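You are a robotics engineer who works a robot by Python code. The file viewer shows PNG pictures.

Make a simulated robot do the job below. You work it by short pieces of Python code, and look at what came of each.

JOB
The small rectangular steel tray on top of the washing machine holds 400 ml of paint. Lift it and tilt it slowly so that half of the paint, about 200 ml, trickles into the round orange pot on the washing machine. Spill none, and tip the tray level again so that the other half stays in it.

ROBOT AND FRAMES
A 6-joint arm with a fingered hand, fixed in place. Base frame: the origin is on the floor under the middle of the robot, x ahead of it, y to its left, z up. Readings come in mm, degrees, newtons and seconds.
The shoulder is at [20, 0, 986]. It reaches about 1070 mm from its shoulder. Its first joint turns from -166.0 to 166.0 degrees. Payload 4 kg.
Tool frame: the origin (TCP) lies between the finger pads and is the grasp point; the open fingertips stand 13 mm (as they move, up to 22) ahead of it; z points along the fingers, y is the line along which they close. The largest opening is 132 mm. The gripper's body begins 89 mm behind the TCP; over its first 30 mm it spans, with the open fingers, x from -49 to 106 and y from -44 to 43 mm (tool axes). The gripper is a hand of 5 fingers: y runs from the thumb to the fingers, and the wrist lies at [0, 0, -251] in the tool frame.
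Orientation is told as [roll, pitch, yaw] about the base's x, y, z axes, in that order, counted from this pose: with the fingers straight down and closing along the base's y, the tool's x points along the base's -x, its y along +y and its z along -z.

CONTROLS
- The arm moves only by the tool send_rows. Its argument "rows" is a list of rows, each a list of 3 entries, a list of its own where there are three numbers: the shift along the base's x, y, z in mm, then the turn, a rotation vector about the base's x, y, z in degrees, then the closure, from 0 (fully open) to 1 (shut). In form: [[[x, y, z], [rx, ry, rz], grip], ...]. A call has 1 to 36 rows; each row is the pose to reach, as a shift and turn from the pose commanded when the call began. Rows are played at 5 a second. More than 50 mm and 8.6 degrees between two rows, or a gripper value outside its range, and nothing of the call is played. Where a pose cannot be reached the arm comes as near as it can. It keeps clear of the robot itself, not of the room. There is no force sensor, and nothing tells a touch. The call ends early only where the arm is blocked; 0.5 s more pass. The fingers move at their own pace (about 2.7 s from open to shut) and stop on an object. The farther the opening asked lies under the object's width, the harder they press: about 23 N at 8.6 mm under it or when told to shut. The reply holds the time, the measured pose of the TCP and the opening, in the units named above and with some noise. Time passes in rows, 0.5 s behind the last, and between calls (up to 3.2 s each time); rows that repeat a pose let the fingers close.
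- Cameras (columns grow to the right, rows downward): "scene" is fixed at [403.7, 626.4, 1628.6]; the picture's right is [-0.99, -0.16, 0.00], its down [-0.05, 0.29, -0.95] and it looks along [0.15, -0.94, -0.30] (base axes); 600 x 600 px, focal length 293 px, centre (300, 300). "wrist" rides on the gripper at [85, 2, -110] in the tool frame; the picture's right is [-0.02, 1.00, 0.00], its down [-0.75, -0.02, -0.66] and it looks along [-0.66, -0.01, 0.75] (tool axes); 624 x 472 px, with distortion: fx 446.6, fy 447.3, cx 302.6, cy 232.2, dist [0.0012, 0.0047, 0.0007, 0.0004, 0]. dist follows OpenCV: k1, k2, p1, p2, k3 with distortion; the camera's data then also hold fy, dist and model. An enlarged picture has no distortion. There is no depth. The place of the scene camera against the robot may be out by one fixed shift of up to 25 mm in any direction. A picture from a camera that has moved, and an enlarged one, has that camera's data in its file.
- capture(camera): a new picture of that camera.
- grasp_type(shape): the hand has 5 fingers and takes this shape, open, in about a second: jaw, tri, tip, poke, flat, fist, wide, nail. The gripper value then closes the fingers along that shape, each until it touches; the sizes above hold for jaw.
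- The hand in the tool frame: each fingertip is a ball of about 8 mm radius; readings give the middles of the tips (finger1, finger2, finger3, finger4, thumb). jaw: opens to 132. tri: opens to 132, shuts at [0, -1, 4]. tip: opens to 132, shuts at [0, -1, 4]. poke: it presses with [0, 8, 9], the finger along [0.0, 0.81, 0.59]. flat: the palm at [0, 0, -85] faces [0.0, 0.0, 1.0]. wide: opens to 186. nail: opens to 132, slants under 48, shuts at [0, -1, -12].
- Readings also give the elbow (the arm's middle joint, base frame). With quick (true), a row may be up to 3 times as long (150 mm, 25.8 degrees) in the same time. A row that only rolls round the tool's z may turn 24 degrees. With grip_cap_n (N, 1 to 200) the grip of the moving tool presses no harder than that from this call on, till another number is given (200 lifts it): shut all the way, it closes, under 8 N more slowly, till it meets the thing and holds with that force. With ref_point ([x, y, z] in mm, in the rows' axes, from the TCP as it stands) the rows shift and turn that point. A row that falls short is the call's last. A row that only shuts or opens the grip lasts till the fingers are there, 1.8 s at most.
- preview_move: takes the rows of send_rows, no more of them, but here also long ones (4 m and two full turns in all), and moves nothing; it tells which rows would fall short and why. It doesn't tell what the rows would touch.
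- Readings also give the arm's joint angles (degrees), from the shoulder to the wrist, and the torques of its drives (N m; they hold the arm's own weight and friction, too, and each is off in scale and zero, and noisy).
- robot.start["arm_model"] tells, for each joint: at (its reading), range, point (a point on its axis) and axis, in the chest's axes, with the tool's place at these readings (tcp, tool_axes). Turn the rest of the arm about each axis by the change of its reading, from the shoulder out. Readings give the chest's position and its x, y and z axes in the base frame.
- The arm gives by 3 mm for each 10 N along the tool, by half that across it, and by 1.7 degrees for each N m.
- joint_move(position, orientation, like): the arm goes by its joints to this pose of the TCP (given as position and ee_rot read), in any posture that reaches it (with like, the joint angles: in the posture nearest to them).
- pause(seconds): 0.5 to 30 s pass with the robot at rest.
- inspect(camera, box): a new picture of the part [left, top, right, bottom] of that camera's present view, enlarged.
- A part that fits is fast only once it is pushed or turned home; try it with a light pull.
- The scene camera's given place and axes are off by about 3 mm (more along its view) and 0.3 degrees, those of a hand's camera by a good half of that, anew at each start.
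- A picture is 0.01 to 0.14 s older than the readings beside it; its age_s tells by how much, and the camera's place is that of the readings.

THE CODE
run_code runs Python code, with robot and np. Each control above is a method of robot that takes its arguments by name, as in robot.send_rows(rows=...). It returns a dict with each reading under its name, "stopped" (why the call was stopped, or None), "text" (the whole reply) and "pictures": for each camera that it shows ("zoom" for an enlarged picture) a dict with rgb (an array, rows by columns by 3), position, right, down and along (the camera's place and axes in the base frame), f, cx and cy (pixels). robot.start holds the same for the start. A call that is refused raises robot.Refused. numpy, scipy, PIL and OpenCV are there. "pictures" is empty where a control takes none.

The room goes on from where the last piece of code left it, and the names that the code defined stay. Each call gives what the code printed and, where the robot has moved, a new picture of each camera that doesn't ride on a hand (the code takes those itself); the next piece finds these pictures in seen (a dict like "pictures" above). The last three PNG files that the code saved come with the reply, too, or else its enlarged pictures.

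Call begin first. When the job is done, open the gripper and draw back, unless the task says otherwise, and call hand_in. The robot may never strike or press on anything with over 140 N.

Request:
begin()

```text
The code runs in /workdir/runs/start0.
time: 0.0
position: [386.1, -254.3, 1223.9]
ee_rot: [-0.1, 0.0, 0.1]
grip_width: 131.9
shape: jaw
fingertips: [[34.9, 73.6, 5.2], [12.2, 73.6, 5.7], [-11.9, 74.1, 4.9], [-34.6, 75.0, 5.8], [0.1, -75.8, 3.1]]
joint angles: [34.9, 6.2, 0.0, 83.6, 0.0, 90.2, -124.9]
joint torques: [0.35, -13.93, -0.48, -6.4, 0.1, 0.16, 0.1]
elbow: [91.3, -51.6, 1436.6]
chest position: [0.6, 0.0, 986.3]
chest axes: [[1.0, 0.0004, 0.0], [-0.0004, 1.0, 0.0], [0.0, 0.0, 1.0]]
at 0 s; pictures: scene
```

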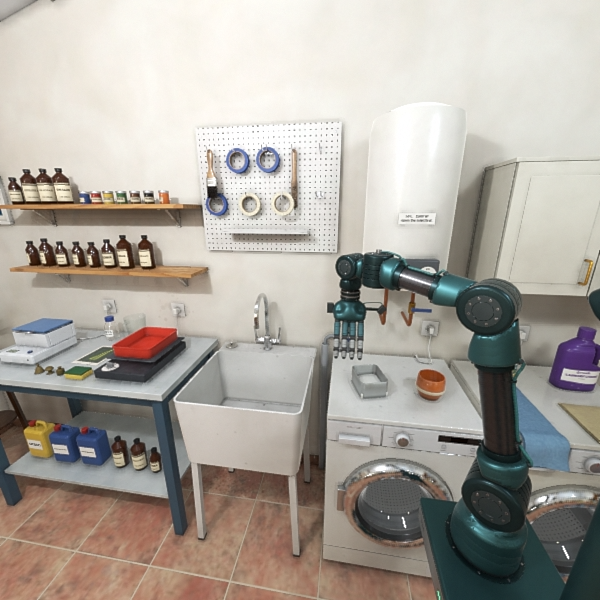

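```python
import numpy as np, json
from PIL import Image
print({k:v for k,v in robot.start.items() if k not in('pictures','text')})
r=robot.inspect(camera='scene',box=[320,320,470,440])
z=r['pictures']['zoom']; Image.fromarray(z['rgb']).save('z1.png'); print({k:v for k,v in z.items() if k!='rgb'})
r=robot.capture(camera='wrist')
w=r['pictures']['wrist']; Image.fromarray(w['rgb']).save('w1.png'); print({k:v for k,v in w.items() if k!='rgb'})
print(r['text'])
```

```text
{'stopped': None, 'time': 0.0, 'position': [386.1, -254.3, 1223.9], 'ee_rot': [-0.1, 0.0, 0.1], 'grip_width': 131.9, 'shape': 'jaw', 'fingertips': [[34.9, 73.6, 5.2], [12.2, 73.6, 5.7], [-11.9, 74.1, 4.9], [-34.6, 75.0, 5.8], [0.1, -75.8, 3.1]], 'joint angles': [34.9, 6.2, 0.0, 83.6, 0.0, 90.2, -124.9], 'joint torques': [0.35, -13.93, -0.48, -6.4, 0.1, 0.16, 0.1], 'elbow': [91.3, -51.6, 1436.6], 'chest position': [0.6, 0.0, 986.3], 'chest axes': [[1.0, 0.0004, 0.0], [-0.0004, 1.0, 0.0], [0.0, 0.0, 1.0]], 'arm_model': {'at': [34.86, 6.19, 0.0, 83.61, 0.01, 90.19, -124.9], 'range': [[-164.0, 164.0], [-84.0, 118.0], [0.0, 0.0], [2.0, 147.0], [-84.0, 84.0], [-115.0, 115.0], [-172.0, 172.0]], 'point': [[20.0, 0.0, -176.1], [20.0, 0.0, 0.0], [32.1, -8.4, 135.6], [93.2, -51.0, 447.7], [317.2, -207.1, 489.0], [386.2, -255.1, 489.3], [386.2, -255.1, 419.3]], 'axis': [[0.0, 0.0, -1.0], [0.5716, 0.8205, 0.0], [0.0, 0.0, 0.0], [0.5716, 0.8205, 0.0], [0.0028, -0.002, -1.0], [0.5717, 0.8204, 0.0], [0.0, 0.0, -1.0]], 'slides': [False, False, False, False, False, False, False], 'tcp': [386.2, -255.1, 237.9], 'tool_axes': [[-1.0, -0.0005, 0.0], [-0.0005, 1.0, 0.0], [0.0, 0.0, -1.0]]}}
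{'position': array([ 403.7,  626.4, 1628.6]), 'right': array([-0.9878, -0.1556,  0.    ]), 'down': array([-0.0462,  0.2935, -0.9548]), 'along': array([ 0.1486, -0.9432, -0.2971]), 'f': 1170.3, 'cx': -80.0, 'cy': -20.0, 'age_s': 0.027}
{'position': array([ 301.9, -253.1, 1331.6]), 'right': array([ 1.910e-02,  9.998e-01, -6.000e-04]), 'down': array([ 0.7527, -0.014 ,  0.6583]), 'along': array([ 0.6581, -0.013 , -0.7529]), 'f': 446.6, 'cx': 302.6, 'cy': 232.2, 'fy': 447.3, 'dist': array([0.0012, 0.0047, 0.0007, 0.0004, 0.    ]), 'model': 'radial', 'age_s': 0.038}
taken
at 0 s; pictures: z1.png, w1.png
```

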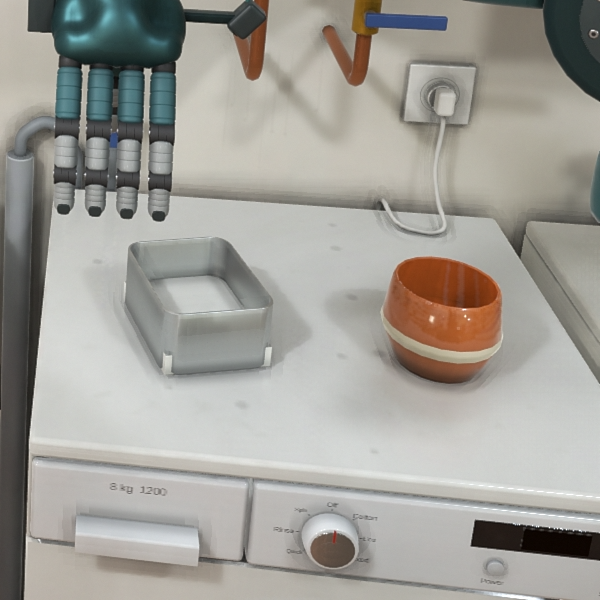

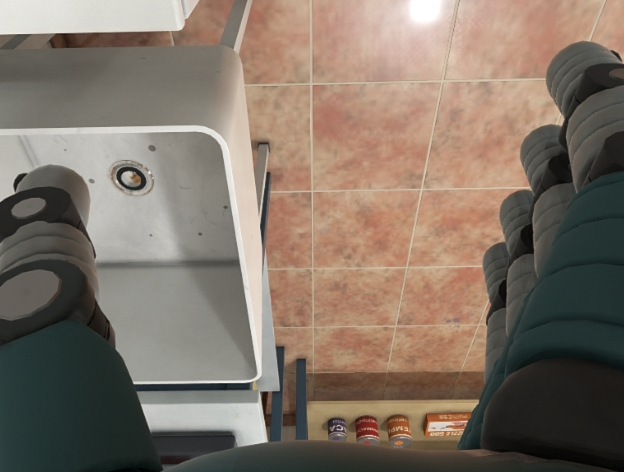

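```python
from scipy.spatial.transform import Rotation as Rot, Slerp
import cv2
R0=np.diag([-1.,1,-1])
def rpy2R(r): return Rot.from_euler('xyz',r,degrees=True).as_matrix()@R0
def R2rpy(R): return Rot.from_matrix(R@R0).as_euler('xyz',degrees=True)
cmd={'p':np.array([386.2,-254.8,1224.0]),'R':rpy2R([0,0,0]),'g':0.0}
last={}
def show(r):
    last['r']=r
    print('t',r['time'],'pos',r['position'],'rot',r['ee_rot'],'w',r['grip_width'],'stopped',r['stopped'],'\n J',r['joint angles'],'\n T',r['joint torques'])
def mkrows(poses):
    return [[list(map(float,p-cmd['p'])),list(map(float,Rot.from_matrix(R@cmd['R'].T).as_rotvec(degrees=True))),float(g)] for p,R,g in poses]
def play(poses,quiet=False,**kw):
    for i in range(0,len(poses),36):
        ch=poses[i:i+36]
        r=robot.send_rows(rows=mkrows(ch),**kw)
        cmd['p'],cmd['R'],cmd['g']=np.array(ch[-1][0],float),ch[-1][1],ch[-1][2]
        last['r']=r
        if r['stopped']:
            print('STOPPED',r['text']); break
    if not quiet: show(r)
    return r
def path(p,R=None,g=None,step=30,astep=6,smooth=False,n=None):
    p=np.array(p,float); R=cmd['R'] if R is None else R; g=cmd['g'] if g is None else g
    rv=Rot.from_matrix(R@cmd['R'].T).as_rotvec()
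    if n is None:
        n=max(1,int(np.ceil(max(np.linalg.norm(p-cmd['p'])/step,np.degrees(np.linalg.norm(rv))/astep)*(1.6 if smooth else 1))))
    out=[]
    for i in range(1,n+1):
        s=i/n
        if smooth: s=0.5-0.5*np.cos(np.pi*s)
        out.append((cmd['p']+s*(p-cmd['p']),Rot.from_rotvec(rv*s).as_matrix()@cmd['R'],g))
    return out
def go(p,R=None,g=None,step=30,astep=6,smooth=False,n=None,**kw):
    return play(path(p,R,g,step,astep,smooth,n),**kw)
pics={}
def cap(name,cam='wrist',box=None,save=True):
    if box is None: d=robot.capture(camera=cam)['pictures'][cam]
    else: d=robot.inspect(camera=cam,box=box)['pictures']['zoom']
    pics[name]=d
    if save: Image.fromarray(d['rgb']).save(name+'.png')
    return d
def KD(d):
    K=np.array([[d['f'],0,d['cx']],[0,d.get('fy',d['f']),d['cy']],[0,0,1.]])
    return K,np.array(d.get('dist',np.zeros(5)),float)
def ray(d,u,v):
    K,D=KD(d); x,y=cv2.undistortPoints(np.array([[[u,v]]],float),K,D)[0,0]
    v=np.array(d['along'])+x*np.array(d['right'])+y*np.array(d['down']); return np.array(d['position'],float),v/np.linalg.norm(v)
def onz(d,u,v,z):
    o,r=ray(d,u,v); return o+r*(z-o[2])/r[2]
def proj(d,P):
    P=np.atleast_2d(P).astype(float)-d['position']; M=np.array([d['right'],d['down'],d['along']]); c=P@M.T
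    K,D=KD(d); return cv2.projectPoints(c,np.zeros(3),np.zeros(3),K,D)[0][:,0,:]
def tri(obs):
    A=np.zeros((3,3));b=np.zeros(3)
    for d,u,v in obs:
        o,r=ray(d,u,v); M=np.eye(3)-np.outer(r,r); A+=M;b+=M@o
    P=np.linalg.solve(A,b); return P,[np.round(proj(d,P)[0]-[u,v],1) for d,u,v in obs]
np.set_printoptions(precision=1,suppress=True)
pics['z1']=z
r=go([275,-400,1200],rpy2R([0,0,-90]))
cap('w2')
```

```text
t 3.5 pos [275.1, -398.9, 1200.5] rot [-0.3, 0.1, -89.9] w 131.9 stopped None 
 J [56.5, 9.7, 0.0, 82.9, 4.4, 87.7, -61.0] 
 T [-0.26, -15.73, -0.87, -6.16, 0.07, 0.03, 0.05]
at 3 s; pictures: scene, w2.png
```

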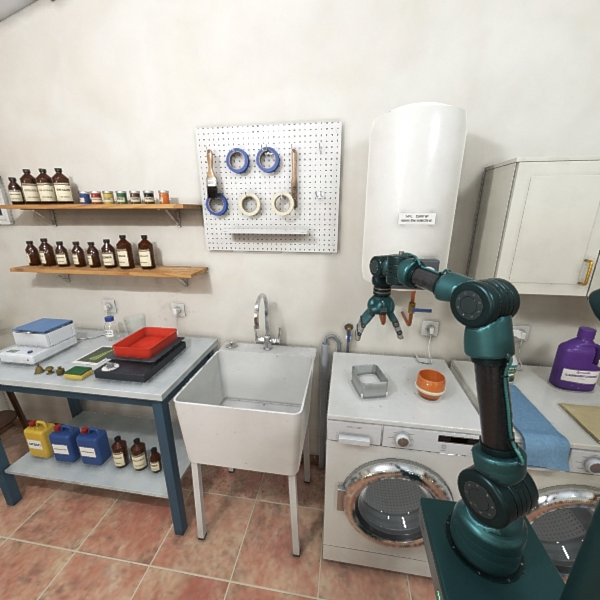

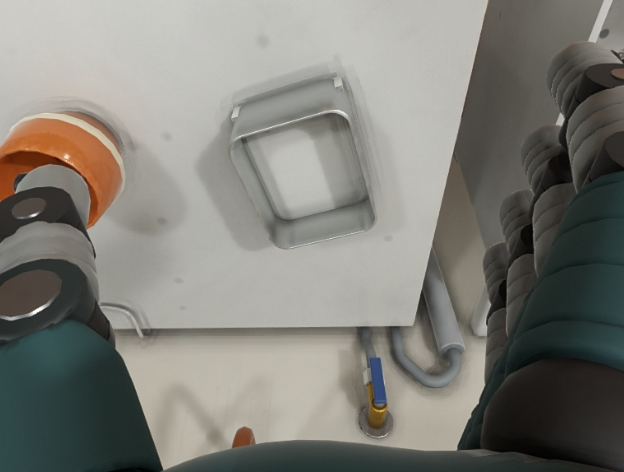

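```python
cap('z2',box=[200,40,420,270])
r=go([230,-480,1100],rpy2R([-15,0,-90]))
cap('w3')
```

```text
t 5.3 pos [230.1, -478.9, 1098.1] rot [-15.0, 0.2, -89.9] w 131.9 stopped None 
 J [51.8, 27.9, 0.0, 75.1, 73.4, 77.9, -124.0] 
 T [-0.19, -22.49, -0.36, -5.07, 0.28, 0.07, 0.17]
at 5 s; pictures: scene, z2.png, w3.png
```

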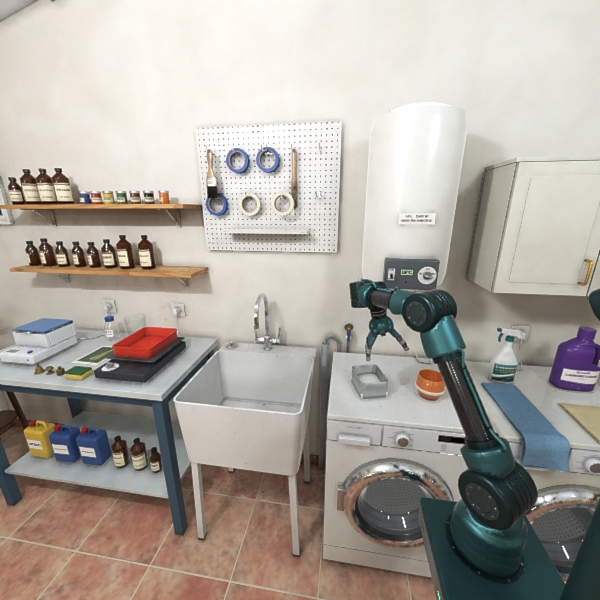

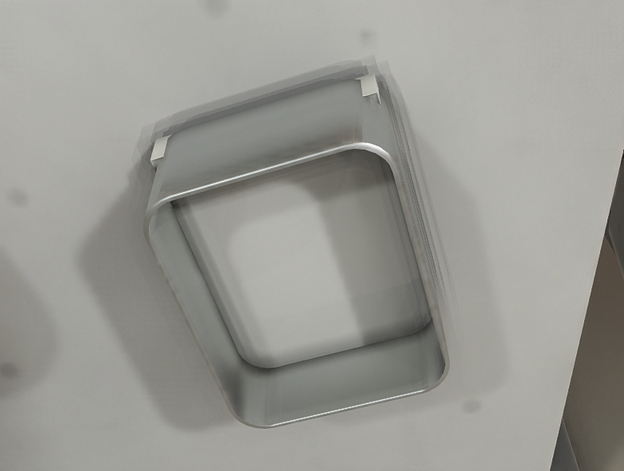

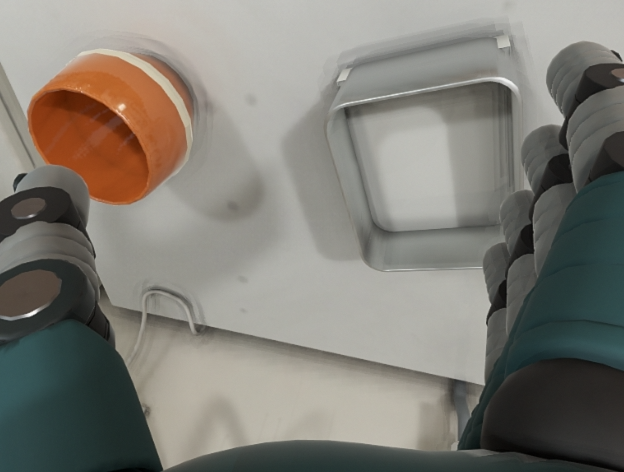

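```python
def Rx(a): return Rot.from_euler('x',a,degrees=True).as_matrix()
def Ry(a): return Rot.from_euler('y',a,degrees=True).as_matrix()
def Rz(a): return Rot.from_euler('z',a,degrees=True).as_matrix()
r=go([275,-520,1080],Rx(15)@rpy2R([0,0,-90]))
robot.pause(seconds=0.5)
d=cap('w4'); print(d['position'],d['along'])
cap('z4',box=[160,20,480,300])
```

```text
t 6.0 pos [239.0, -484.7, 1094.3] rot [-12.3, 2.4, -90.3] w 131.9 stopped None 
 J [53.0, 30.3, 0.0, 71.3, 75.9, 81.4, -128.0] 
 T [0.71, -23.63, -0.42, -4.97, 0.25, 0.09, 0.11]
[ 264.  -405.8 1203.2] [-0.2 -0.6 -0.8]
at 7 s; pictures: scene, w4.png, z4.png
```

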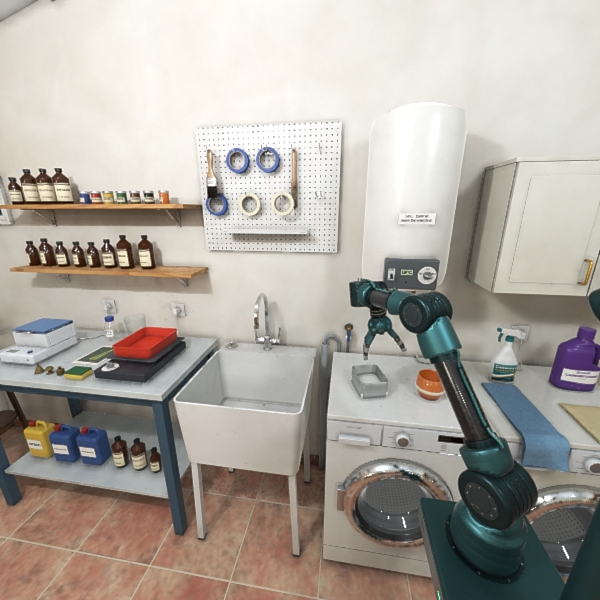

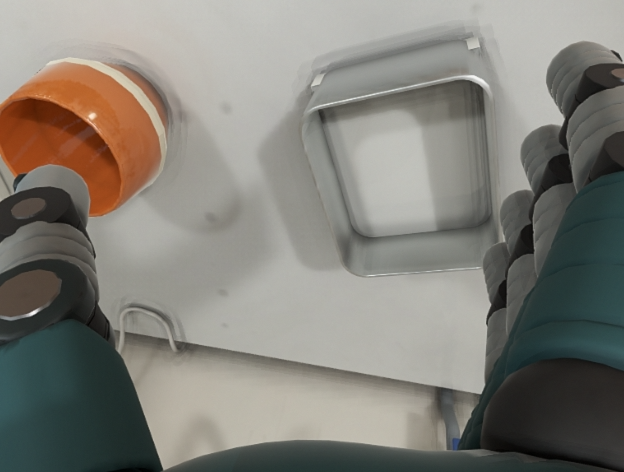

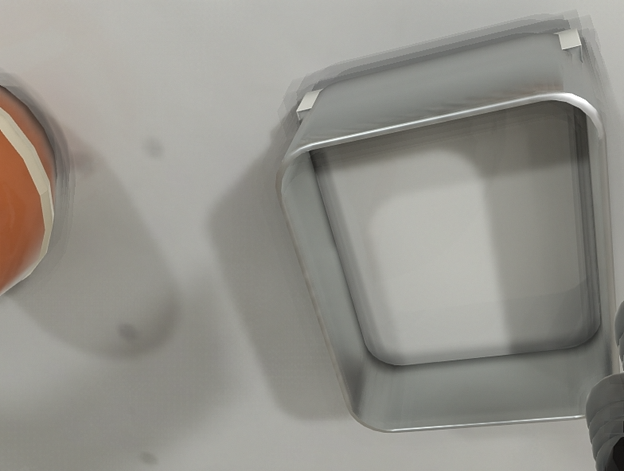

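```python
print(last['r']['text'])
print(last['r'].keys())
```

```text
time: 6.0
position: [239.0, -484.7, 1094.3]
ee_rot: [-12.3, 2.4, -90.3]
grip_width: 131.9
shape: jaw
fingertips: [[34.9, 73.6, 5.2], [12.2, 73.6, 5.7], [-11.9, 74.1, 4.9], [-34.6, 75.0, 5.8], [0.1, -75.8, 3.1]]
joint angles: [53.0, 30.3, 0.0, 71.3, 75.9, 81.4, -128.0]
joint torques: [0.71, -23.63, -0.42, -4.97, 0.25, 0.09, 0.11]
elbow: [178.3, -209.2, 1355.9]
out of reach, approached as far as the arm can: row 1 (row 1: the arm can't take that pose from this posture; short by 6.0 mm and 2.0 degrees)
joints allow a turn about the tool's z of: [300.0, -50.0]
chest position: [0.6, 0.0, 986.3]
chest axes: [[1.0, 0.0, 0.0], [0.0, 1.0, 0.0], [0.0, 0.0, 1.0]]
dict_keys(['stopped', 'text', 'time', 'position', 'ee_rot', 'grip_width', 'shape', 'fingertips', 'joint angles', 'joint torques', 'elbow', 'out of reach, approached as far as the arm can', "joints allow a turn about the tool's z of", 'chest position', 'chest axes', 'pictures'])
at 7 s; pictures: none, as the robot has not moved
```

```python
am=robot.start['arm_model']
AT=np.array(am['at']);PT=np.array(am['point']);AX=np.array(am['axis']);RG=np.array(am['range'])
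CH=np.array([0.,0,986.2]); TCP0=np.array(am['tcp']); TR0=np.array(am['tool_axes']).T
def fk(q,full=False):
    R=np.eye(3);t=np.zeros(3);pts=[]
    for i in range(7):
        pts.append(R@PT[i]+t+CH)
        if i==2: continue
        Ri=Rot.from_rotvec(AX[i]/np.linalg.norm(AX[i])*np.radians(q[i]-AT[i])).as_matrix()
        t=t+R@(PT[i]-Ri@PT[i]); R=R@Ri
    if full: return R@TCP0+t+CH,R@TR0,np.array(pts)
    return R@TCP0+t+CH,R@TR0
from scipy.optimize import least_squares
IDX=[0,1,3,4,5,6]
def ik(p,R,q0):
    def f(x):
        q=np.zeros(7);q[IDX]=x;pp,RR=fk(q)
        return np.r_[pp-p,300*Rot.from_matrix(RR@R.T).as_rotvec()]
    x0=np.clip(np.array(q0,float)[IDX],RG[IDX,0]+.01,RG[IDX,1]-.01)
    s=least_squares(f,x0,bounds=(RG[IDX,0],RG[IDX,1]),xtol=1e-6,ftol=1e-6,max_nfev=60)
    q=np.zeros(7);q[IDX]=s.x
    return q,np.linalg.norm(s.fun)
p,R=fk(last['r']['joint angles']);print(p,R2rpy(R))
# rough triangulation with the white corner bits
for nm,obs in {'A':[('z1',168,356),('z2',368,93),('z4',570,47)],'B':[('z1',268,348),('z2',158,162),('z4',305,110)]}.items():
    print(nm,tri([(pics[a],u,v) for a,u,v in obs]))
def toolR(az,pitch,roll=0):
    # fingers point to azimuth az, pitch degrees below horizontal, tool x up
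    z=np.array([np.cos(np.radians(az))*np.cos(np.radians(pitch)),np.sin(np.radians(az))*np.cos(np.radians(pitch)),-np.sin(np.radians(pitch))])
    y=np.array([np.sin(np.radians(az)),-np.cos(np.radians(az)),0]); x=np.cross(y,z)
    return np.c_[x,y,z]@Rz(roll)
for pit in (20,35,49,60):
  R=toolR(-75,pit);print(R[:,0],R2rpy(R))
  for P in ([275,-600,1100],[275,-570,900],[120,-570,1000]):
    print(pit,P,ik(np.array(P),R,[60,20,0,90,0,20,100]))
```

```text
[ 238.2 -485.6 1093.5] [-12.4   2.5 -90.3]
A (array([ 308.2, -505.5,  854.4]), [array([-1.3, -0.8]), array([ 1. , -2.2]), array([-5.1,  1. ])])
B (array([ 195.3, -542.6,  850.7]), [array([ 0.4, -0.4]), array([ 0.1, -3.7]), array([0.2, 3.6])])
[ 0.1 -0.3  0.9] [  0.  70. 105.]
20 [275, -600, 1100] (array([ 59.2,  13.9,   0. , 123.3,  16.5, -25.5, 102.8]), np.float64(8.002097006931394e-13))
20 [275, -570, 900] (array([ 52.6,  38.3,   0. , 135.7,  39.7, -55.9, 132.6]), np.float64(1.1491155033993644e-12))
20 [120, -570, 1000] (array([ 87.9,  18.7,   0. , 141.3, -18.3, -48.1,  71.7]), np.float64(1.8041833322688058e-13))
[ 0.1 -0.6  0.8] [  0.  55. 105.]
35 [275, -600, 1100] (array([ 61.2,  12.5,   0. , 113.7,  11.3,  -0.4,  98.1]), np.float64(1.7870737672811202e-13))
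35 [275, -570, 900] (array([ 58.3,  29.6,   0. , 129.9,  16.2, -32.3, 108.6]), np.float64(2.7277682388574014e-11))
35 [120, -570, 1000] (array([ 84.7,  13.3,   0. , 133.3,  -8.5, -21. ,  81.3]), np.float64(1.1052150740036013e-10))
[ 0.2 -0.7  0.7] [  0.  41. 105.]
49 [275, -600, 1100] (array([ 62.8,  14.6,   0. , 102.5,   8.6,  22.3,  96. ]), np.float64(1.7169137834355057e-12))
49 [275, -570, 900] (array([ 61. ,  27. ,   0. , 121.7,   9.2,  -8.7, 102.1]), np.float64(4.841694004951954e-13))
49 [120, -570, 1000] (array([ 83.1,  12.7,   0. , 123.8,  -5.3,   2.8,  84.1]), np.float64(5.515703176037309e-13))
[ 0.2 -0.8  0.5] [  0.  30. 105.]
60 [275, -600, 1100] (array([63.9, 18.1,  0. , 92.6,  7.2, 39.6, 95. ]), np.float64(3.077925920029197e-11))
60 [275, -570, 900] (array([ 62.6,  27.5,   0. , 113.7,   6.3,   9.2,  99.8]), np.float64(1.9784776083655337e-11))
60 [120, -570, 1000] (array([ 82.2,  14.6,   0. , 115.3,  -3.8,  20.2,  85.1]), np.float64(3.730543845397112e-12))
at 7 s; pictures: none, as the robot has not moved
```

```python
def jmove(p,R,like=None):
    kw={} if like is None else {'like':[float(x) for x in like]}
    r=robot.joint_move(position=[float(x) for x in p],orientation=[float(x) for x in R2rpy(R)],**kw)
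    cmd['p']=np.array(p,float);cmd['R']=R; show(r); return r
_play=play
def play(poses,quiet=False,**kw):
    for i in range(0,len(poses),36):
        ch=poses[i:i+36]
        r=robot.send_rows(rows=mkrows(ch),**kw)
        cmd['p'],cmd['R'],cmd['g']=np.array(ch[-1][0],float),ch[-1][1],ch[-1][2]
        last['r']=r
        if r['stopped'] or 'out of reach' in r['text']:
            print('STOPPED',r['text']); cmd['p']=np.array(r['position']);cmd['R']=rpy2R(r['ee_rot']); raise RuntimeError('stopped')
    if not quiet: show(r)
    return r
R=toolR(-72,35);P=np.array([245,-470,1060.])
q,e=ik(P,R,[60,20,0,90,0,20,100]);print(q,e)
r=jmove(P,R,q)
robot.pause(seconds=0.5)
d=cap('w5');print(d['position'],d['along'])
```

```text
[ 56.    1.1   0.  136.7  13.3 -11.4 102. ] 4.4822325514051244e-13
t 12.8 pos [246.2, -469.6, 1060.5] rot [0.1, 54.7, 107.9] w 131.9 stopped None 
 J [56.0, 1.1, 0.0, 136.3, 13.4, -10.8, 102.0] 
 T [0.06, -9.98, -0.45, -5.66, 0.66, -0.83, 0.1]
[ 230.2 -431.8 1192.9] [ 0.1 -0.2 -1. ]
at 13 s; pictures: scene, w5.png
```

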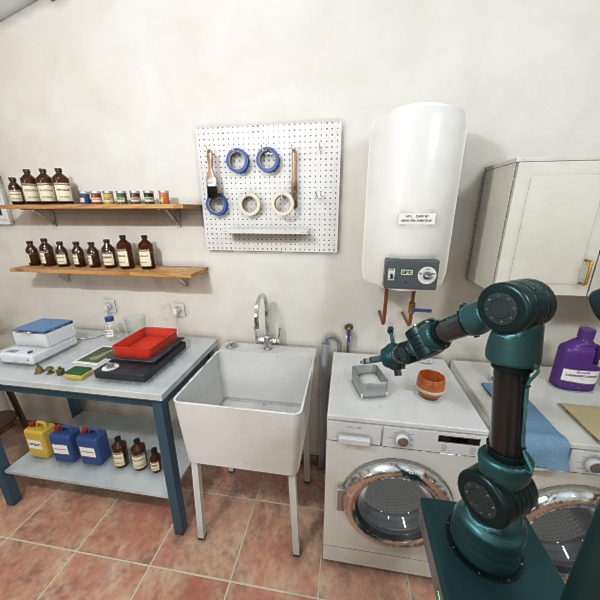

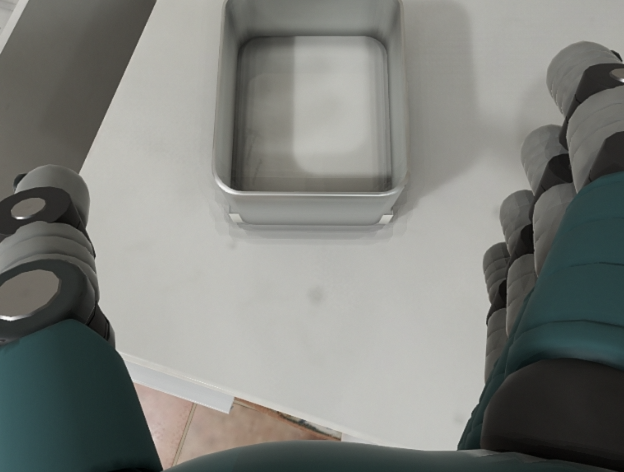

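```python
r=go([283,-590,1010],toolR(-72,35),smooth=True)
robot.pause(seconds=0.5)
d=cap('w6');print(d['position'],d['along'])
r=go([245,-470,960],toolR(-72,15),smooth=True)
robot.pause(seconds=0.5)
d=cap('w7');print(d['position'],d['along'])
```

```text
t 15.3 pos [282.6, -589.1, 1010.4] rot [0.2, 54.6, 108.0] w 131.9 stopped None 
 J [61.6, 18.5, 0.0, 121.7, 8.9, -14.3, 98.2] 
 T [-0.38, -18.61, -0.74, -4.89, 0.46, -1.03, 0.03]
[ 265.8 -549.8 1142.8] [ 0.1 -0.2 -1. ]
STOPPED time: 17.5
position: [254.8, -500.6, 970.8]
ee_rot: [-0.7, 70.0, 107.5]
grip_width: 131.9
shape: jaw
fingertips: [[34.9, 73.6, 5.2], [12.2, 73.6, 5.7], [-11.9, 74.1, 4.9], [-34.6, 75.0, 5.8], [0.1, -75.8, 3.1]]
joint angles: [51.2, 23.2, 0.0, 146.6, 33.9, -53.6, 126.0]
joint torques: [-0.69, -16.19, -0.45, -2.59, 1.22, -0.76, 0.1]
elbow: [157.9, -167.7, 1385.9]
out of reach, approached as far as the arm can: row 6 (row 6: joint 3 at its end (1 is at the shoulder); short by 14.0 mm and 2.0 degrees)
joints allow a turn about the tool's z of: [40.0, -300.0]
chest position: [0.6, 0.0, 986.3]
chest axes: [[1.0, 0.0, 0.0], [0.0, 1.0, 0.0], [0.0, 0.0, 1.0]]
Traceback (most recent call last):
  File "code8", line 5, in <module>
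    r=go([245,-470,960],toolR(-72,15),smooth=True)
  File "code2", line 36, in go
    return play(path(p,R,g,step,astep,smooth,n),**kw)
  File "code7", line 14, in play
    print('STOPPED',r['text']); cmd['p']=np.array(r['position']);cmd['R']=rpy2R(r['ee_rot']); raise RuntimeError('stopped')
                                                                                              ^^^^^^^^^^^^^^^^^^^^^^^^^^^^^
RuntimeError: stopped
at 18 s; pictures: scene, w6.png
```

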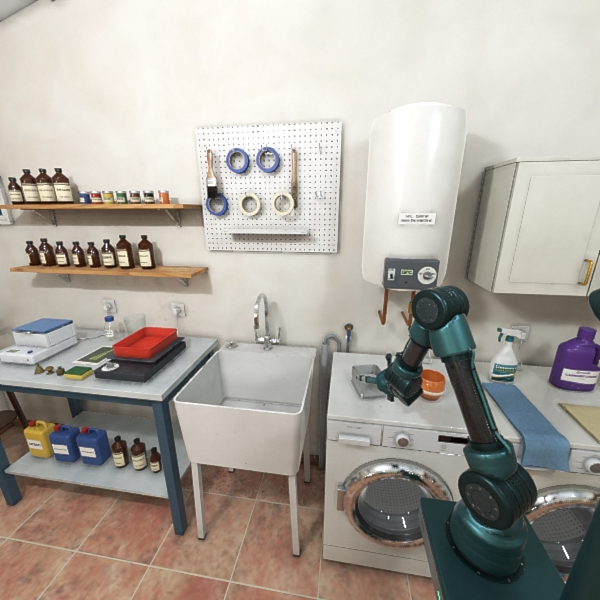

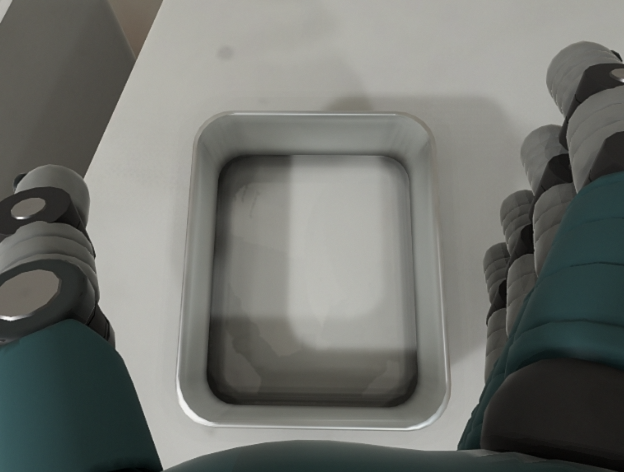

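```python
def check(poses,q=None,verbose=False):
    q=np.array(last['r']['joint angles']) if q is None else q
    worst=0;mm=1e9;qs=[]
    for p,R,g in poses:
        q,e=ik(p,R,q);worst=max(worst,e);qs.append(q)
        mm=min(mm,np.min((q-RG[:,0])[IDX]),np.min((RG[:,1]-q)[IDX]))
        if verbose: print(p,q,round(e,1))
    return worst,mm,q
def go(p,R=None,g=None,step=30,astep=6,smooth=True,n=None,**kw):
    ps=path(p,R,g,step,astep,smooth,n)
    w,mm,q=check(ps)
    if w>0.5 or mm<1: raise RuntimeError(f'unreachable {w} {mm} {q}')
    return play(ps,**kw)
R=toolR(-72,45);P=np.array([255,-500,1000.])
r=jmove(P,R,ik(P,R,last['r']['joint angles'])[0])
r=go([235,-470,950],toolR(-72,58))
robot.pause(seconds=0.5)
d=cap('w7');print(d['position'],d['along'])
r=go([150,-560,1000],toolR(-60,62))
robot.pause(seconds=0.5)
d=cap('w8');print(d['position'],d['along'])
r=go([20,-570,1030],toolR(-90,42))
robot.pause(seconds=0.5)
d=cap('w9');print(d['position'],d['along'])
```

```text
t 19.5 pos [255.5, -499.6, 1000.6] rot [0.3, 44.9, 108.2] w 131.9 stopped None 
 J [59.3, 9.9, 0.0, 130.3, 9.1, -4.4, 99.6] 
 T [0.69, -14.02, -0.68, -5.02, 0.4, -0.76, 0.02]
t 20.7 pos [236.2, -469.6, 949.3] rot [0.2, 32.0, 108.1] w 131.9 stopped None 
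 J [61.7, 12.2, 0.0, 130.3, 5.6, 5.8, 98.1] 
 T [-0.45, -15.12, -0.41, -4.91, 0.42, -0.5, 0.1]
[ 238.2 -483.4 1088.1] [-0.   0.2 -1. ]
t 23.2 pos [148.4, -561.0, 999.3] rot [0.1, 28.1, 120.1] w 131.9 stopped None 
 J [83.5, 15.7, 0.0, 113.1, -11.9, 24.8, 74.0] 
 T [0.17, -18.12, -0.6, -5.61, -0.22, -0.56, 0.08]
[ 159.7 -581.1 1134.6] [-0.1  0.2 -1. ]
t 26.1 pos [20.6, -569.4, 1030.8] rot [-0.1, 48.1, 90.1] w 131.9 stopped None 
 J [90.1, 8.4, 0.0, 127.9, -0.3, -4.4, 89.8] 
 T [0.4, -13.81, -0.55, -5.7, 0.08, -0.85, -0.01]
[  18.8 -543.2 1167. ] [ 0.  -0.1 -1. ]
at 27 s; pictures: scene, w7.png, w8.png, w9.png
```

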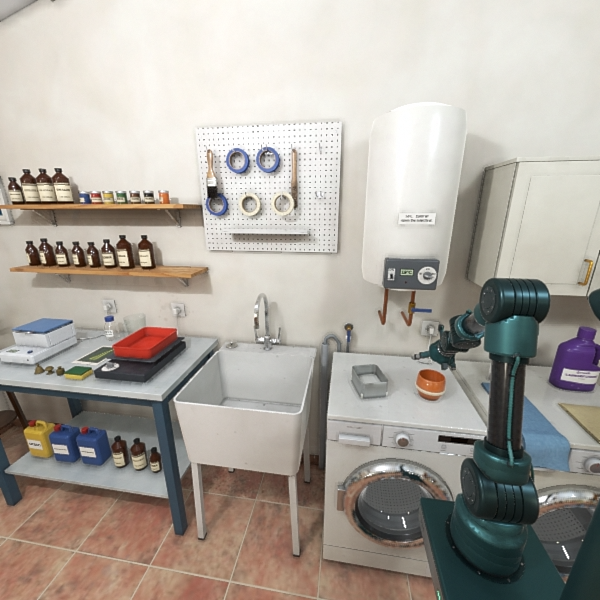

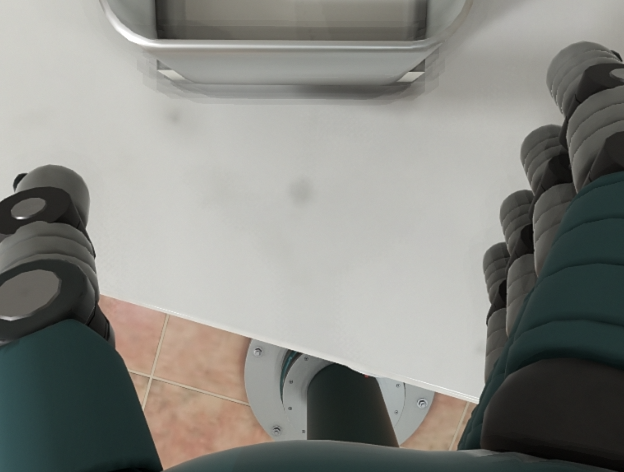

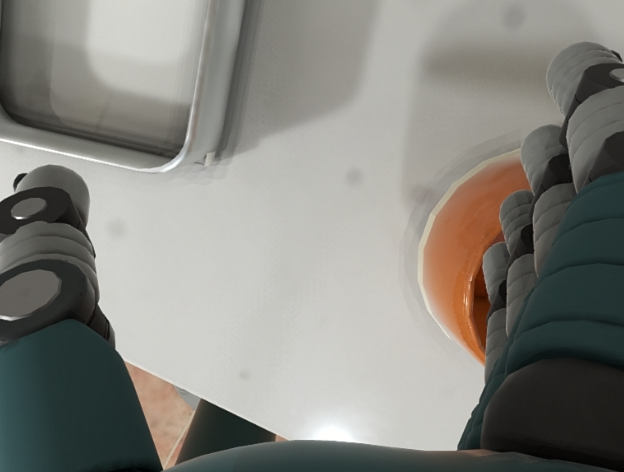

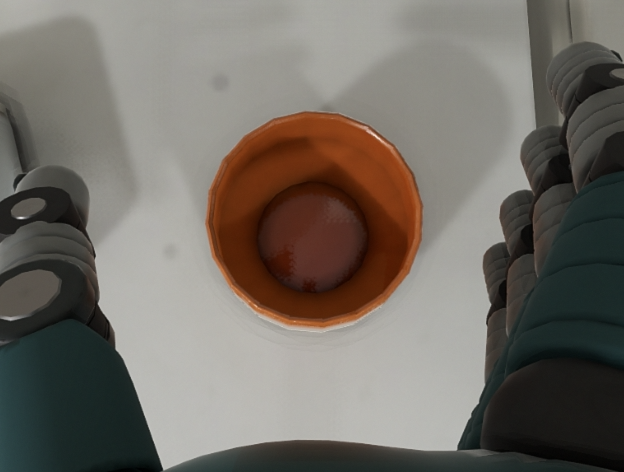

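```python
def crop(name,box,s=3,out=None,grid=20):
    im=pics[name]['rgb'][box[1]:box[3],box[0]:box[2]]
    im=cv2.resize(im,None,fx=s,fy=s,interpolation=cv2.INTER_CUBIC)
    Image.fromarray(im).save(out or 'c_'+name+'.png')
def rrect(cx,cy,az,L,W,r,z,n=12):
    pts=[]
    for k,(sx,sy) in enumerate([(1,1),(-1,1),(-1,-1),(1,-1)]):
        for a in np.linspace(k*90,k*90+90,n):
            pts.append([sx*(L/2-r)+r*np.cos(np.radians(a)),sy*(W/2-r)+r*np.sin(np.radians(a)),0])
    return np.array(pts)@Rz(az).T+[cx,cy,z]
def pdist(uv,poly):
    a=poly;b=np.roll(poly,-1,0);ab=b-a
    out=[]
    for p in uv:
        t=np.clip(((p-a)*ab).sum(1)/((ab**2).sum(1)+1e-12),0,1);dd=p-(a+t[:,None]*ab);n=np.linalg.norm(dd,axis=1);i=n.argmin()
        out.append(n[i]*np.sign(ab[i,0]*dd[i,1]-ab[i,1]*dd[i,0]))
    return np.array(out)
rim={'w6':[(192,160),(185,280),(179,390),(260,113),(350,113),(436,170),(443,280),(449,390),(250,426),(380,428),(187,415),(440,418),(203,124),(425,125)],
'z2':[(200,190),(320,155),(385,152),(420,260),(446,355),(400,397),(300,421),(240,418),(180,300),(149,215)],
'z4':[(350,138),(500,105),(590,103),(283,170),(315,290),(362,424),(450,428),(560,418)],
'w7':[(200,48),(350,48),(115,25)],
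'w5':[(260,193),(350,193),(217,140),(405,130)],
'z1':[(215,312),(170,239),(140,272),(250,268)],
'w8':[(60,152),(120,166),(210,40),(200,110)]}
def f(x):
    P=rrect(*x)
    return np.concatenate([pdist(np.array(v,float),proj(pics[k],P))*(np.linalg.norm(pics[k]['position']-P.mean(0))/pics[k]['f'])*(0.3 if k=='z1' else 1) for k,v in rim.items()])
s=least_squares(f,[276,-600,-72,170,130,18,895]);print(s.x,np.round(s.fun,1));TR=s.x
pot={'w9':[(210,210),(315,114),(420,215),(315,324),(240,145),(390,143),(392,290),(240,292)],
'w3':[(29,115),(60,90),(120,115),(149,175),(120,203),(45,160)],
'z1':[(394,272),(440,257),(501,296),(460,308),(420,297)],
'w4':[(40,96),(90,120),(120,190),(100,215)]}
def circ(cx,cy,z,r,n=72):
    a=np.linspace(0,2*np.pi,n,endpoint=False);return np.c_[cx+r*np.cos(a),cy+r*np.sin(a),z+0*a]
def f(x):
    P=circ(*x)
    return np.concatenate([pdist(np.array(v,float),proj(pics[k],P))*(np.linalg.norm(pics[k]['position']-P.mean(0))/pics[k]['f'])*(0.3 if k=='z1' else 1) for k,v in pot.items()])
s=least_squares(f,[14,-566,920,57]);print(s.x,np.round(s.fun,1));PO=s.x
def overlay(name,curves,s=2,out=None,pts=None):
    d=pics[name];im=cv2.resize(d['rgb'],None,fx=s,fy=s,interpolation=cv2.INTER_CUBIC).copy()
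    cols=[(255,0,0),(0,200,0),(0,0,255),(255,0,255),(0,200,200),(200,200,0)]
    for i,c in enumerate(curves):
        uv=(proj(d,c)+0.5)*s-0.5
        cv2.polylines(im,[np.round(uv*16).astype(np.int32)],True,cols[i%6],1,cv2.LINE_AA,4)
    Image.fromarray(im).save(out or 'o_'+name+'.png')
overlay('w6',[rrect(*TR)]);overlay('z4',[rrect(*TR)]);overlay('w3',[rrect(*TR),circ(*PO)])
```

```text
[ 276.3 -588.5  -73.3  152.2  122.6   12.8  925.7] [ 1.8  1.1  0.2  1.5  1.5  2.   2.   1.5  2.1  2.2  0.7  1.2  0.3  0.3
  2.5  2.4 -0.7 -1.2 -1.3 -1.3 -1.  -0.5  0.2  0.4  1.9  2.2 -0.  -1.1
 -0.6 -0.4  0.1 -0.7 -3.6 -3.7 -1.5 -2.4 -2.6  0.6 -1.3  5.1 -4.   2.6
 -1.6 -0.8 -0.3 -1.6 -1. ]
[  14.1 -576.4  947.9   51.9] [ 2.4  2.2 -1.6 -0.8  3.   1.2 -2.3  0.6  0.9 -1.9 -0.5 -2.5 -1.1  0.7
  1.4 -4.3  4.6  5.   4.1  1.1  1.4 -4.  -0.4]
at 27 s; pictures: o_w6.png, o_z4.png, o_w3.png
```

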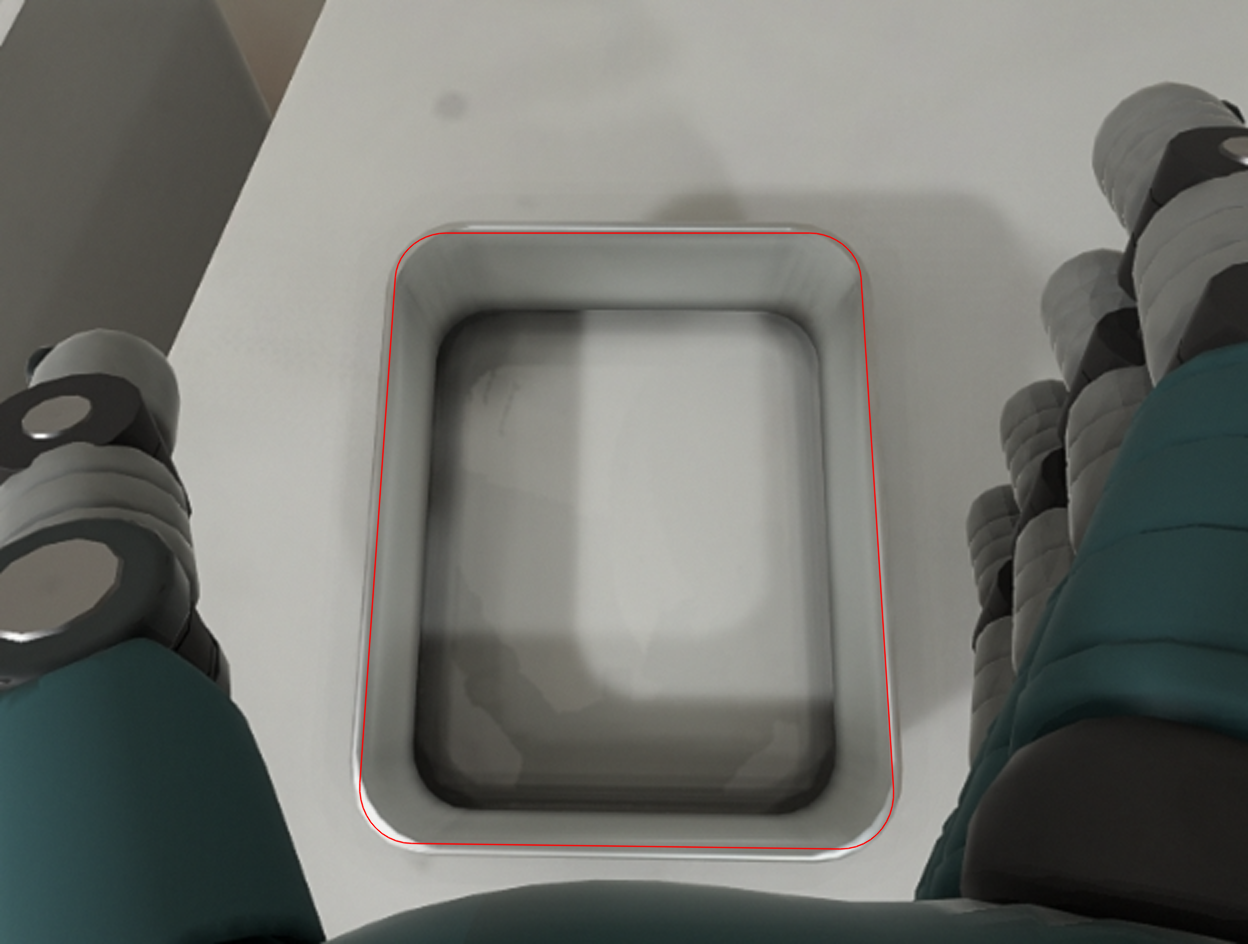

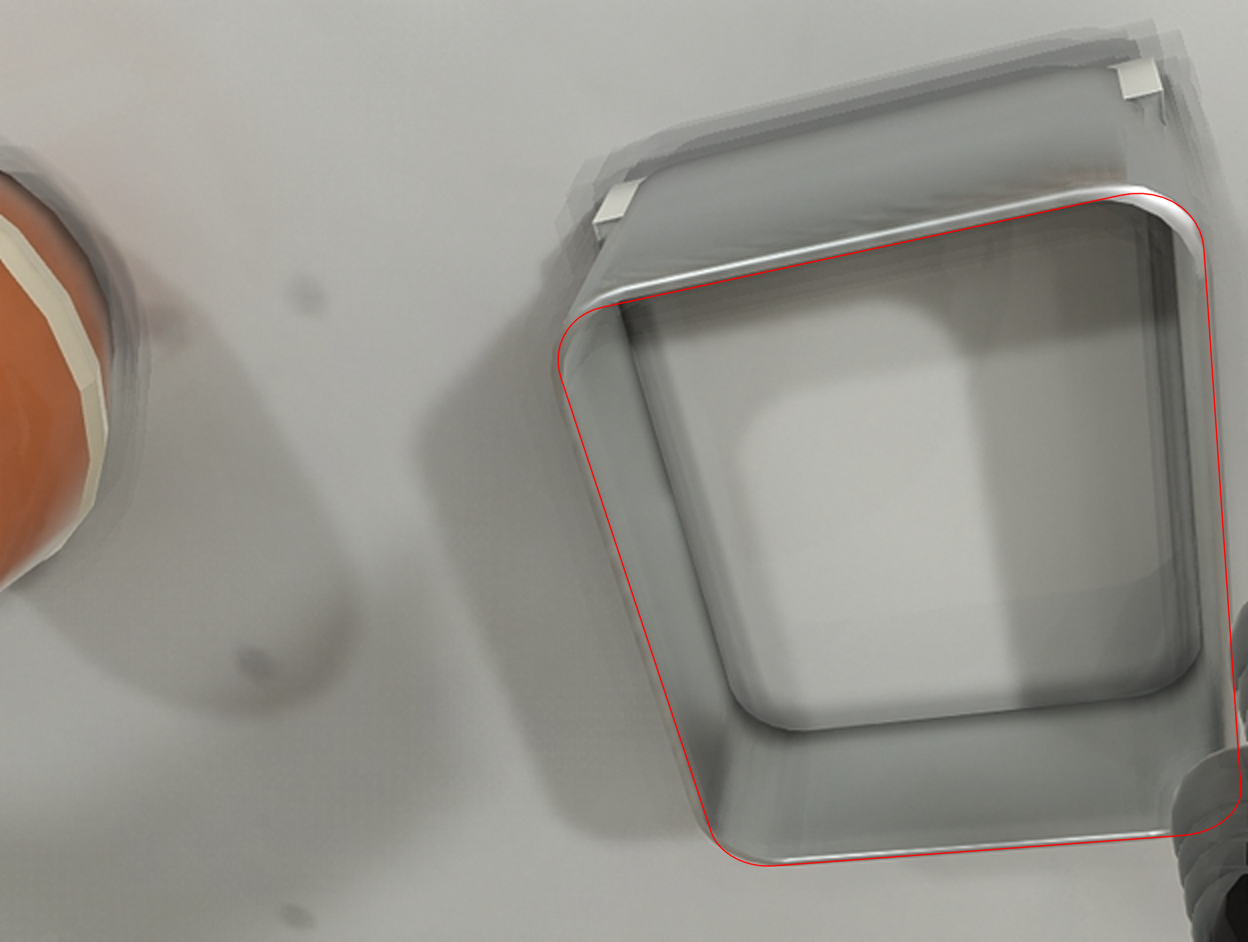

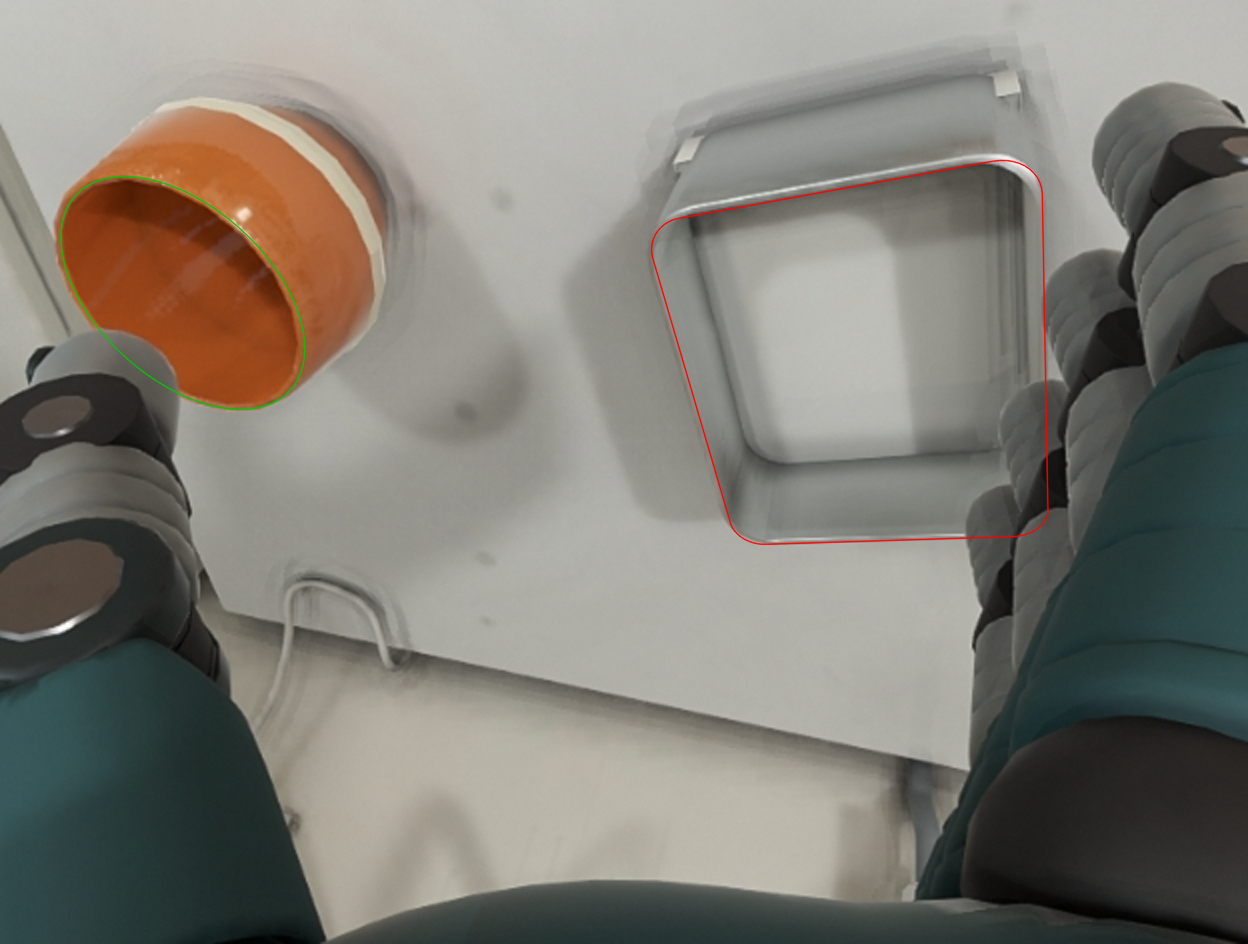

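```python
r=go([120,-560,1050],toolR(-73,75))
# camera looks toward +x side: tool x toward azimuth 197
r=go([125,-630,1010],toolR(197,90))
robot.pause(seconds=0.5)
d=cap('w10');print(d['position'],d['along'])
c=proj(d,[[276,-588,885]])[0];print(c)
cap('z10',box=[int(c[0]-150),int(c[1]-113),int(c[0]+150),int(c[1]+113)])
```

```text
t 29.0 pos [120.5, -559.9, 1050.2] rot [-0.1, 15.1, 107.0] w 131.9 stopped None 
 J [81.4, 16.0, 0.0, 99.8, -3.6, 49.2, 84.5] 
 T [0.23, -18.43, -0.59, -5.9, -0.05, -0.34, 0.16]
Traceback (most recent call last):
  File "code11", line 4, in <module>
    r=go([125,-630,1010],toolR(197,90))
  File "code9", line 13, in go
    if w>0.5 or mm<1: raise RuntimeError(f'unreachable {w} {mm} {q}')
                      ^^^^^^^^^^^^^^^^^^^^^^^^^^^^^^^^^^^^^^^^^^^^^^^
RuntimeError: unreachable 1.0202052205306893 2.842170943040401e-14 [ 80.4  34.    0.   75.1   0.5  70.9 172. ]
at 29 s; pictures: scene
```

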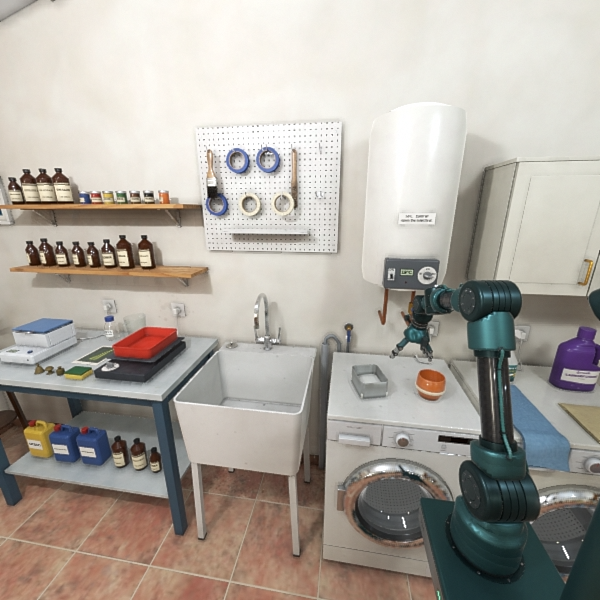

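```python
print(onz(pics['w2'],300,327,850), tri([(pics['w2'],375,421),(robot.start['pictures']['scene'],348,327)]))
r=go([200,-450,1120],toolR(-73,60))
R=toolR(-55,5,-90); print(R@np.array([-.66,0,.75]))
R2=toolR(-55,5,90); print(R2@np.array([-.66,0,.75]))
for RR in (R,R2): print(check(path([380,-430,1250],RR)))
```

```text
[ 258.2 -923.2  850. ] (array([  374.9, -1010.1,   963.7]), [array([-1.4, -2.9]), array([-0.3, -0.7])])
t 31.3 pos [200.8, -449.9, 1119.0] rot [0.1, 29.8, 107.0] w 131.9 stopped None 
 J [65.3, -3.1, 0.0, 116.3, 4.9, 37.1, 93.8] 
 T [0.21, -10.0, -0.4, -6.08, 0.05, -0.55, 0.06]
[-0.1 -1.  -0.1]
[ 1.  -0.2 -0.1]
(np.float64(6.620777860599831e-10), np.float64(16.31100525421641), array([ 42.2,  -5.3,   0. , 130.4,  14.6, -29.2,   8.4]))
(np.float64(40.03141920575344), np.float64(2.842170943040401e-14), array([ 56.4,  -5.4,   0. , 131.7,  -8.6, -32. , 172. ]))
at 31 s; pictures: scene
```

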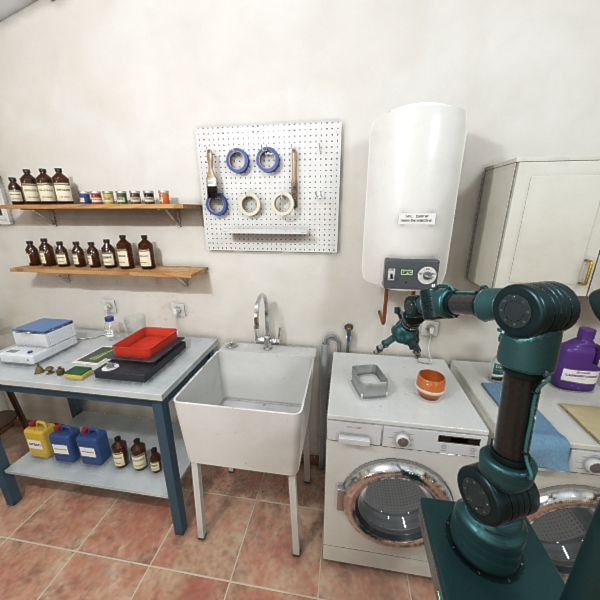

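```python
r=go([380,-430,1250],toolR(-65,5,-90))
robot.pause(seconds=0.5)
d=cap('w11');print(d['position'],d['along'])
cap('z11','scene',box=[340,190,490,340])
```

```text
t 37.4 pos [381.9, -430.5, 1250.2] rot [85.0, 0.2, -155.0] w 131.9 stopped None 
 J [29.1, -1.6, 0.0, 128.4, 39.9, -24.5, 22.9] 
 T [0.64, -9.36, -0.46, -6.28, 0.91, -1.17, 0.24]
[ 411.4 -295.5 1260.3] [-0.3 -1.  -0.1]
at 38 s; pictures: scene, w11.png, z11.png
```

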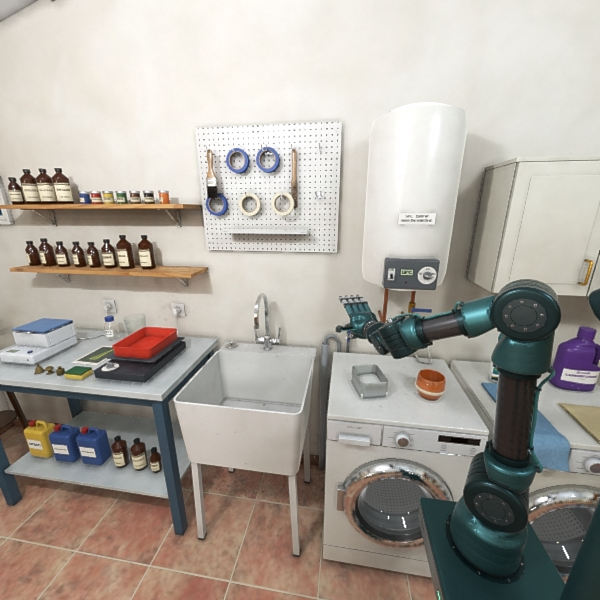

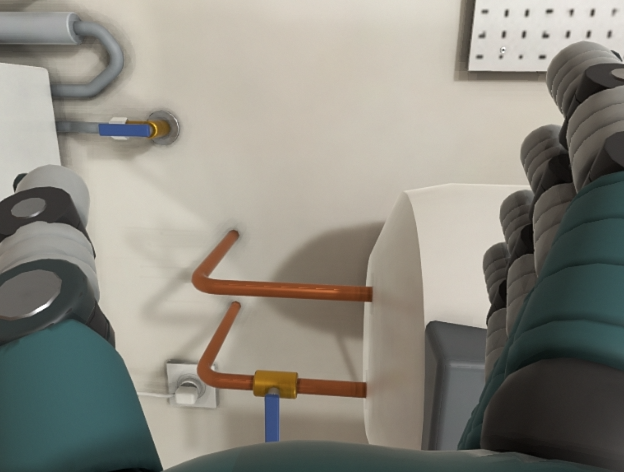

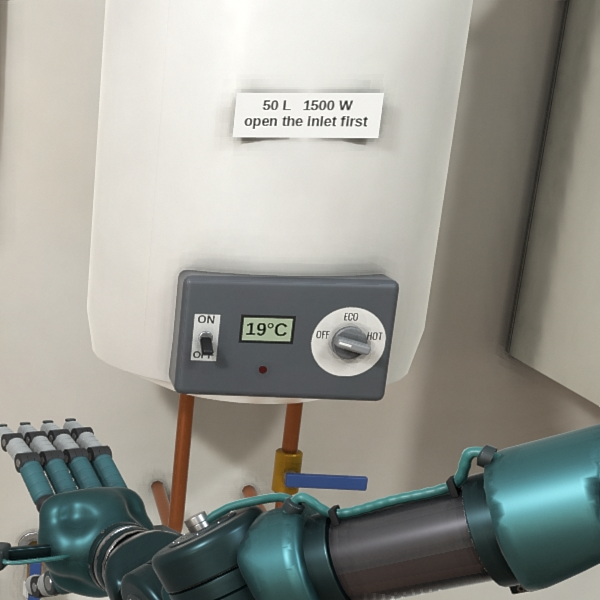

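```python
S=robot.start['pictures']['scene']
print('box front lower-left',tri([(pics['w11'],440,364),(pics['z11'],176,392)]))
print('box rear lower-left',tri([(pics['w11'],427,323),(pics['z11'],170,378)]))
print('pipe elbow',tri([(pics['w11'],198,280),(pics['z1'],255,72)]))
print('pipe elbow2',tri([(pics['w11'],204,372),(pics['z1'],357,78)]))
print('valve',tri([(pics['w11'],274,392),(pics['z11'],290,480)]))
print('pipe top',tri([(pics['w11'],371,294),(pics['z11'],187,385)]))
```

```text
box front lower-left (array([ 248.6, -554.1, 1326.1]), [array([-3. ,  3.1]), array([-2. , -2.1])])
box rear lower-left (array([ 249.1, -608.2, 1327.2]), [array([-2.7,  3.1]), array([-2.2, -2.1])])
pipe elbow (array([ 203.5, -780. , 1089.9]), [array([-3.1,  0.7]), array([-0.3, -3. ])])
pipe elbow2 (array([  84., -770., 1094.]), [array([-3.3,  0.7]), array([-0.3, -3.5])])
valve (array([  88.8, -729.4, 1185.9]), [array([-6. ,  2.8]), array([-2. , -6.2])])
pipe top (array([ 216. , -727.7, 1292. ]), [array([-3.5,  3.8]), array([-3.4, -3.4])])
at 38 s; pictures: none, as the robot has not moved
```

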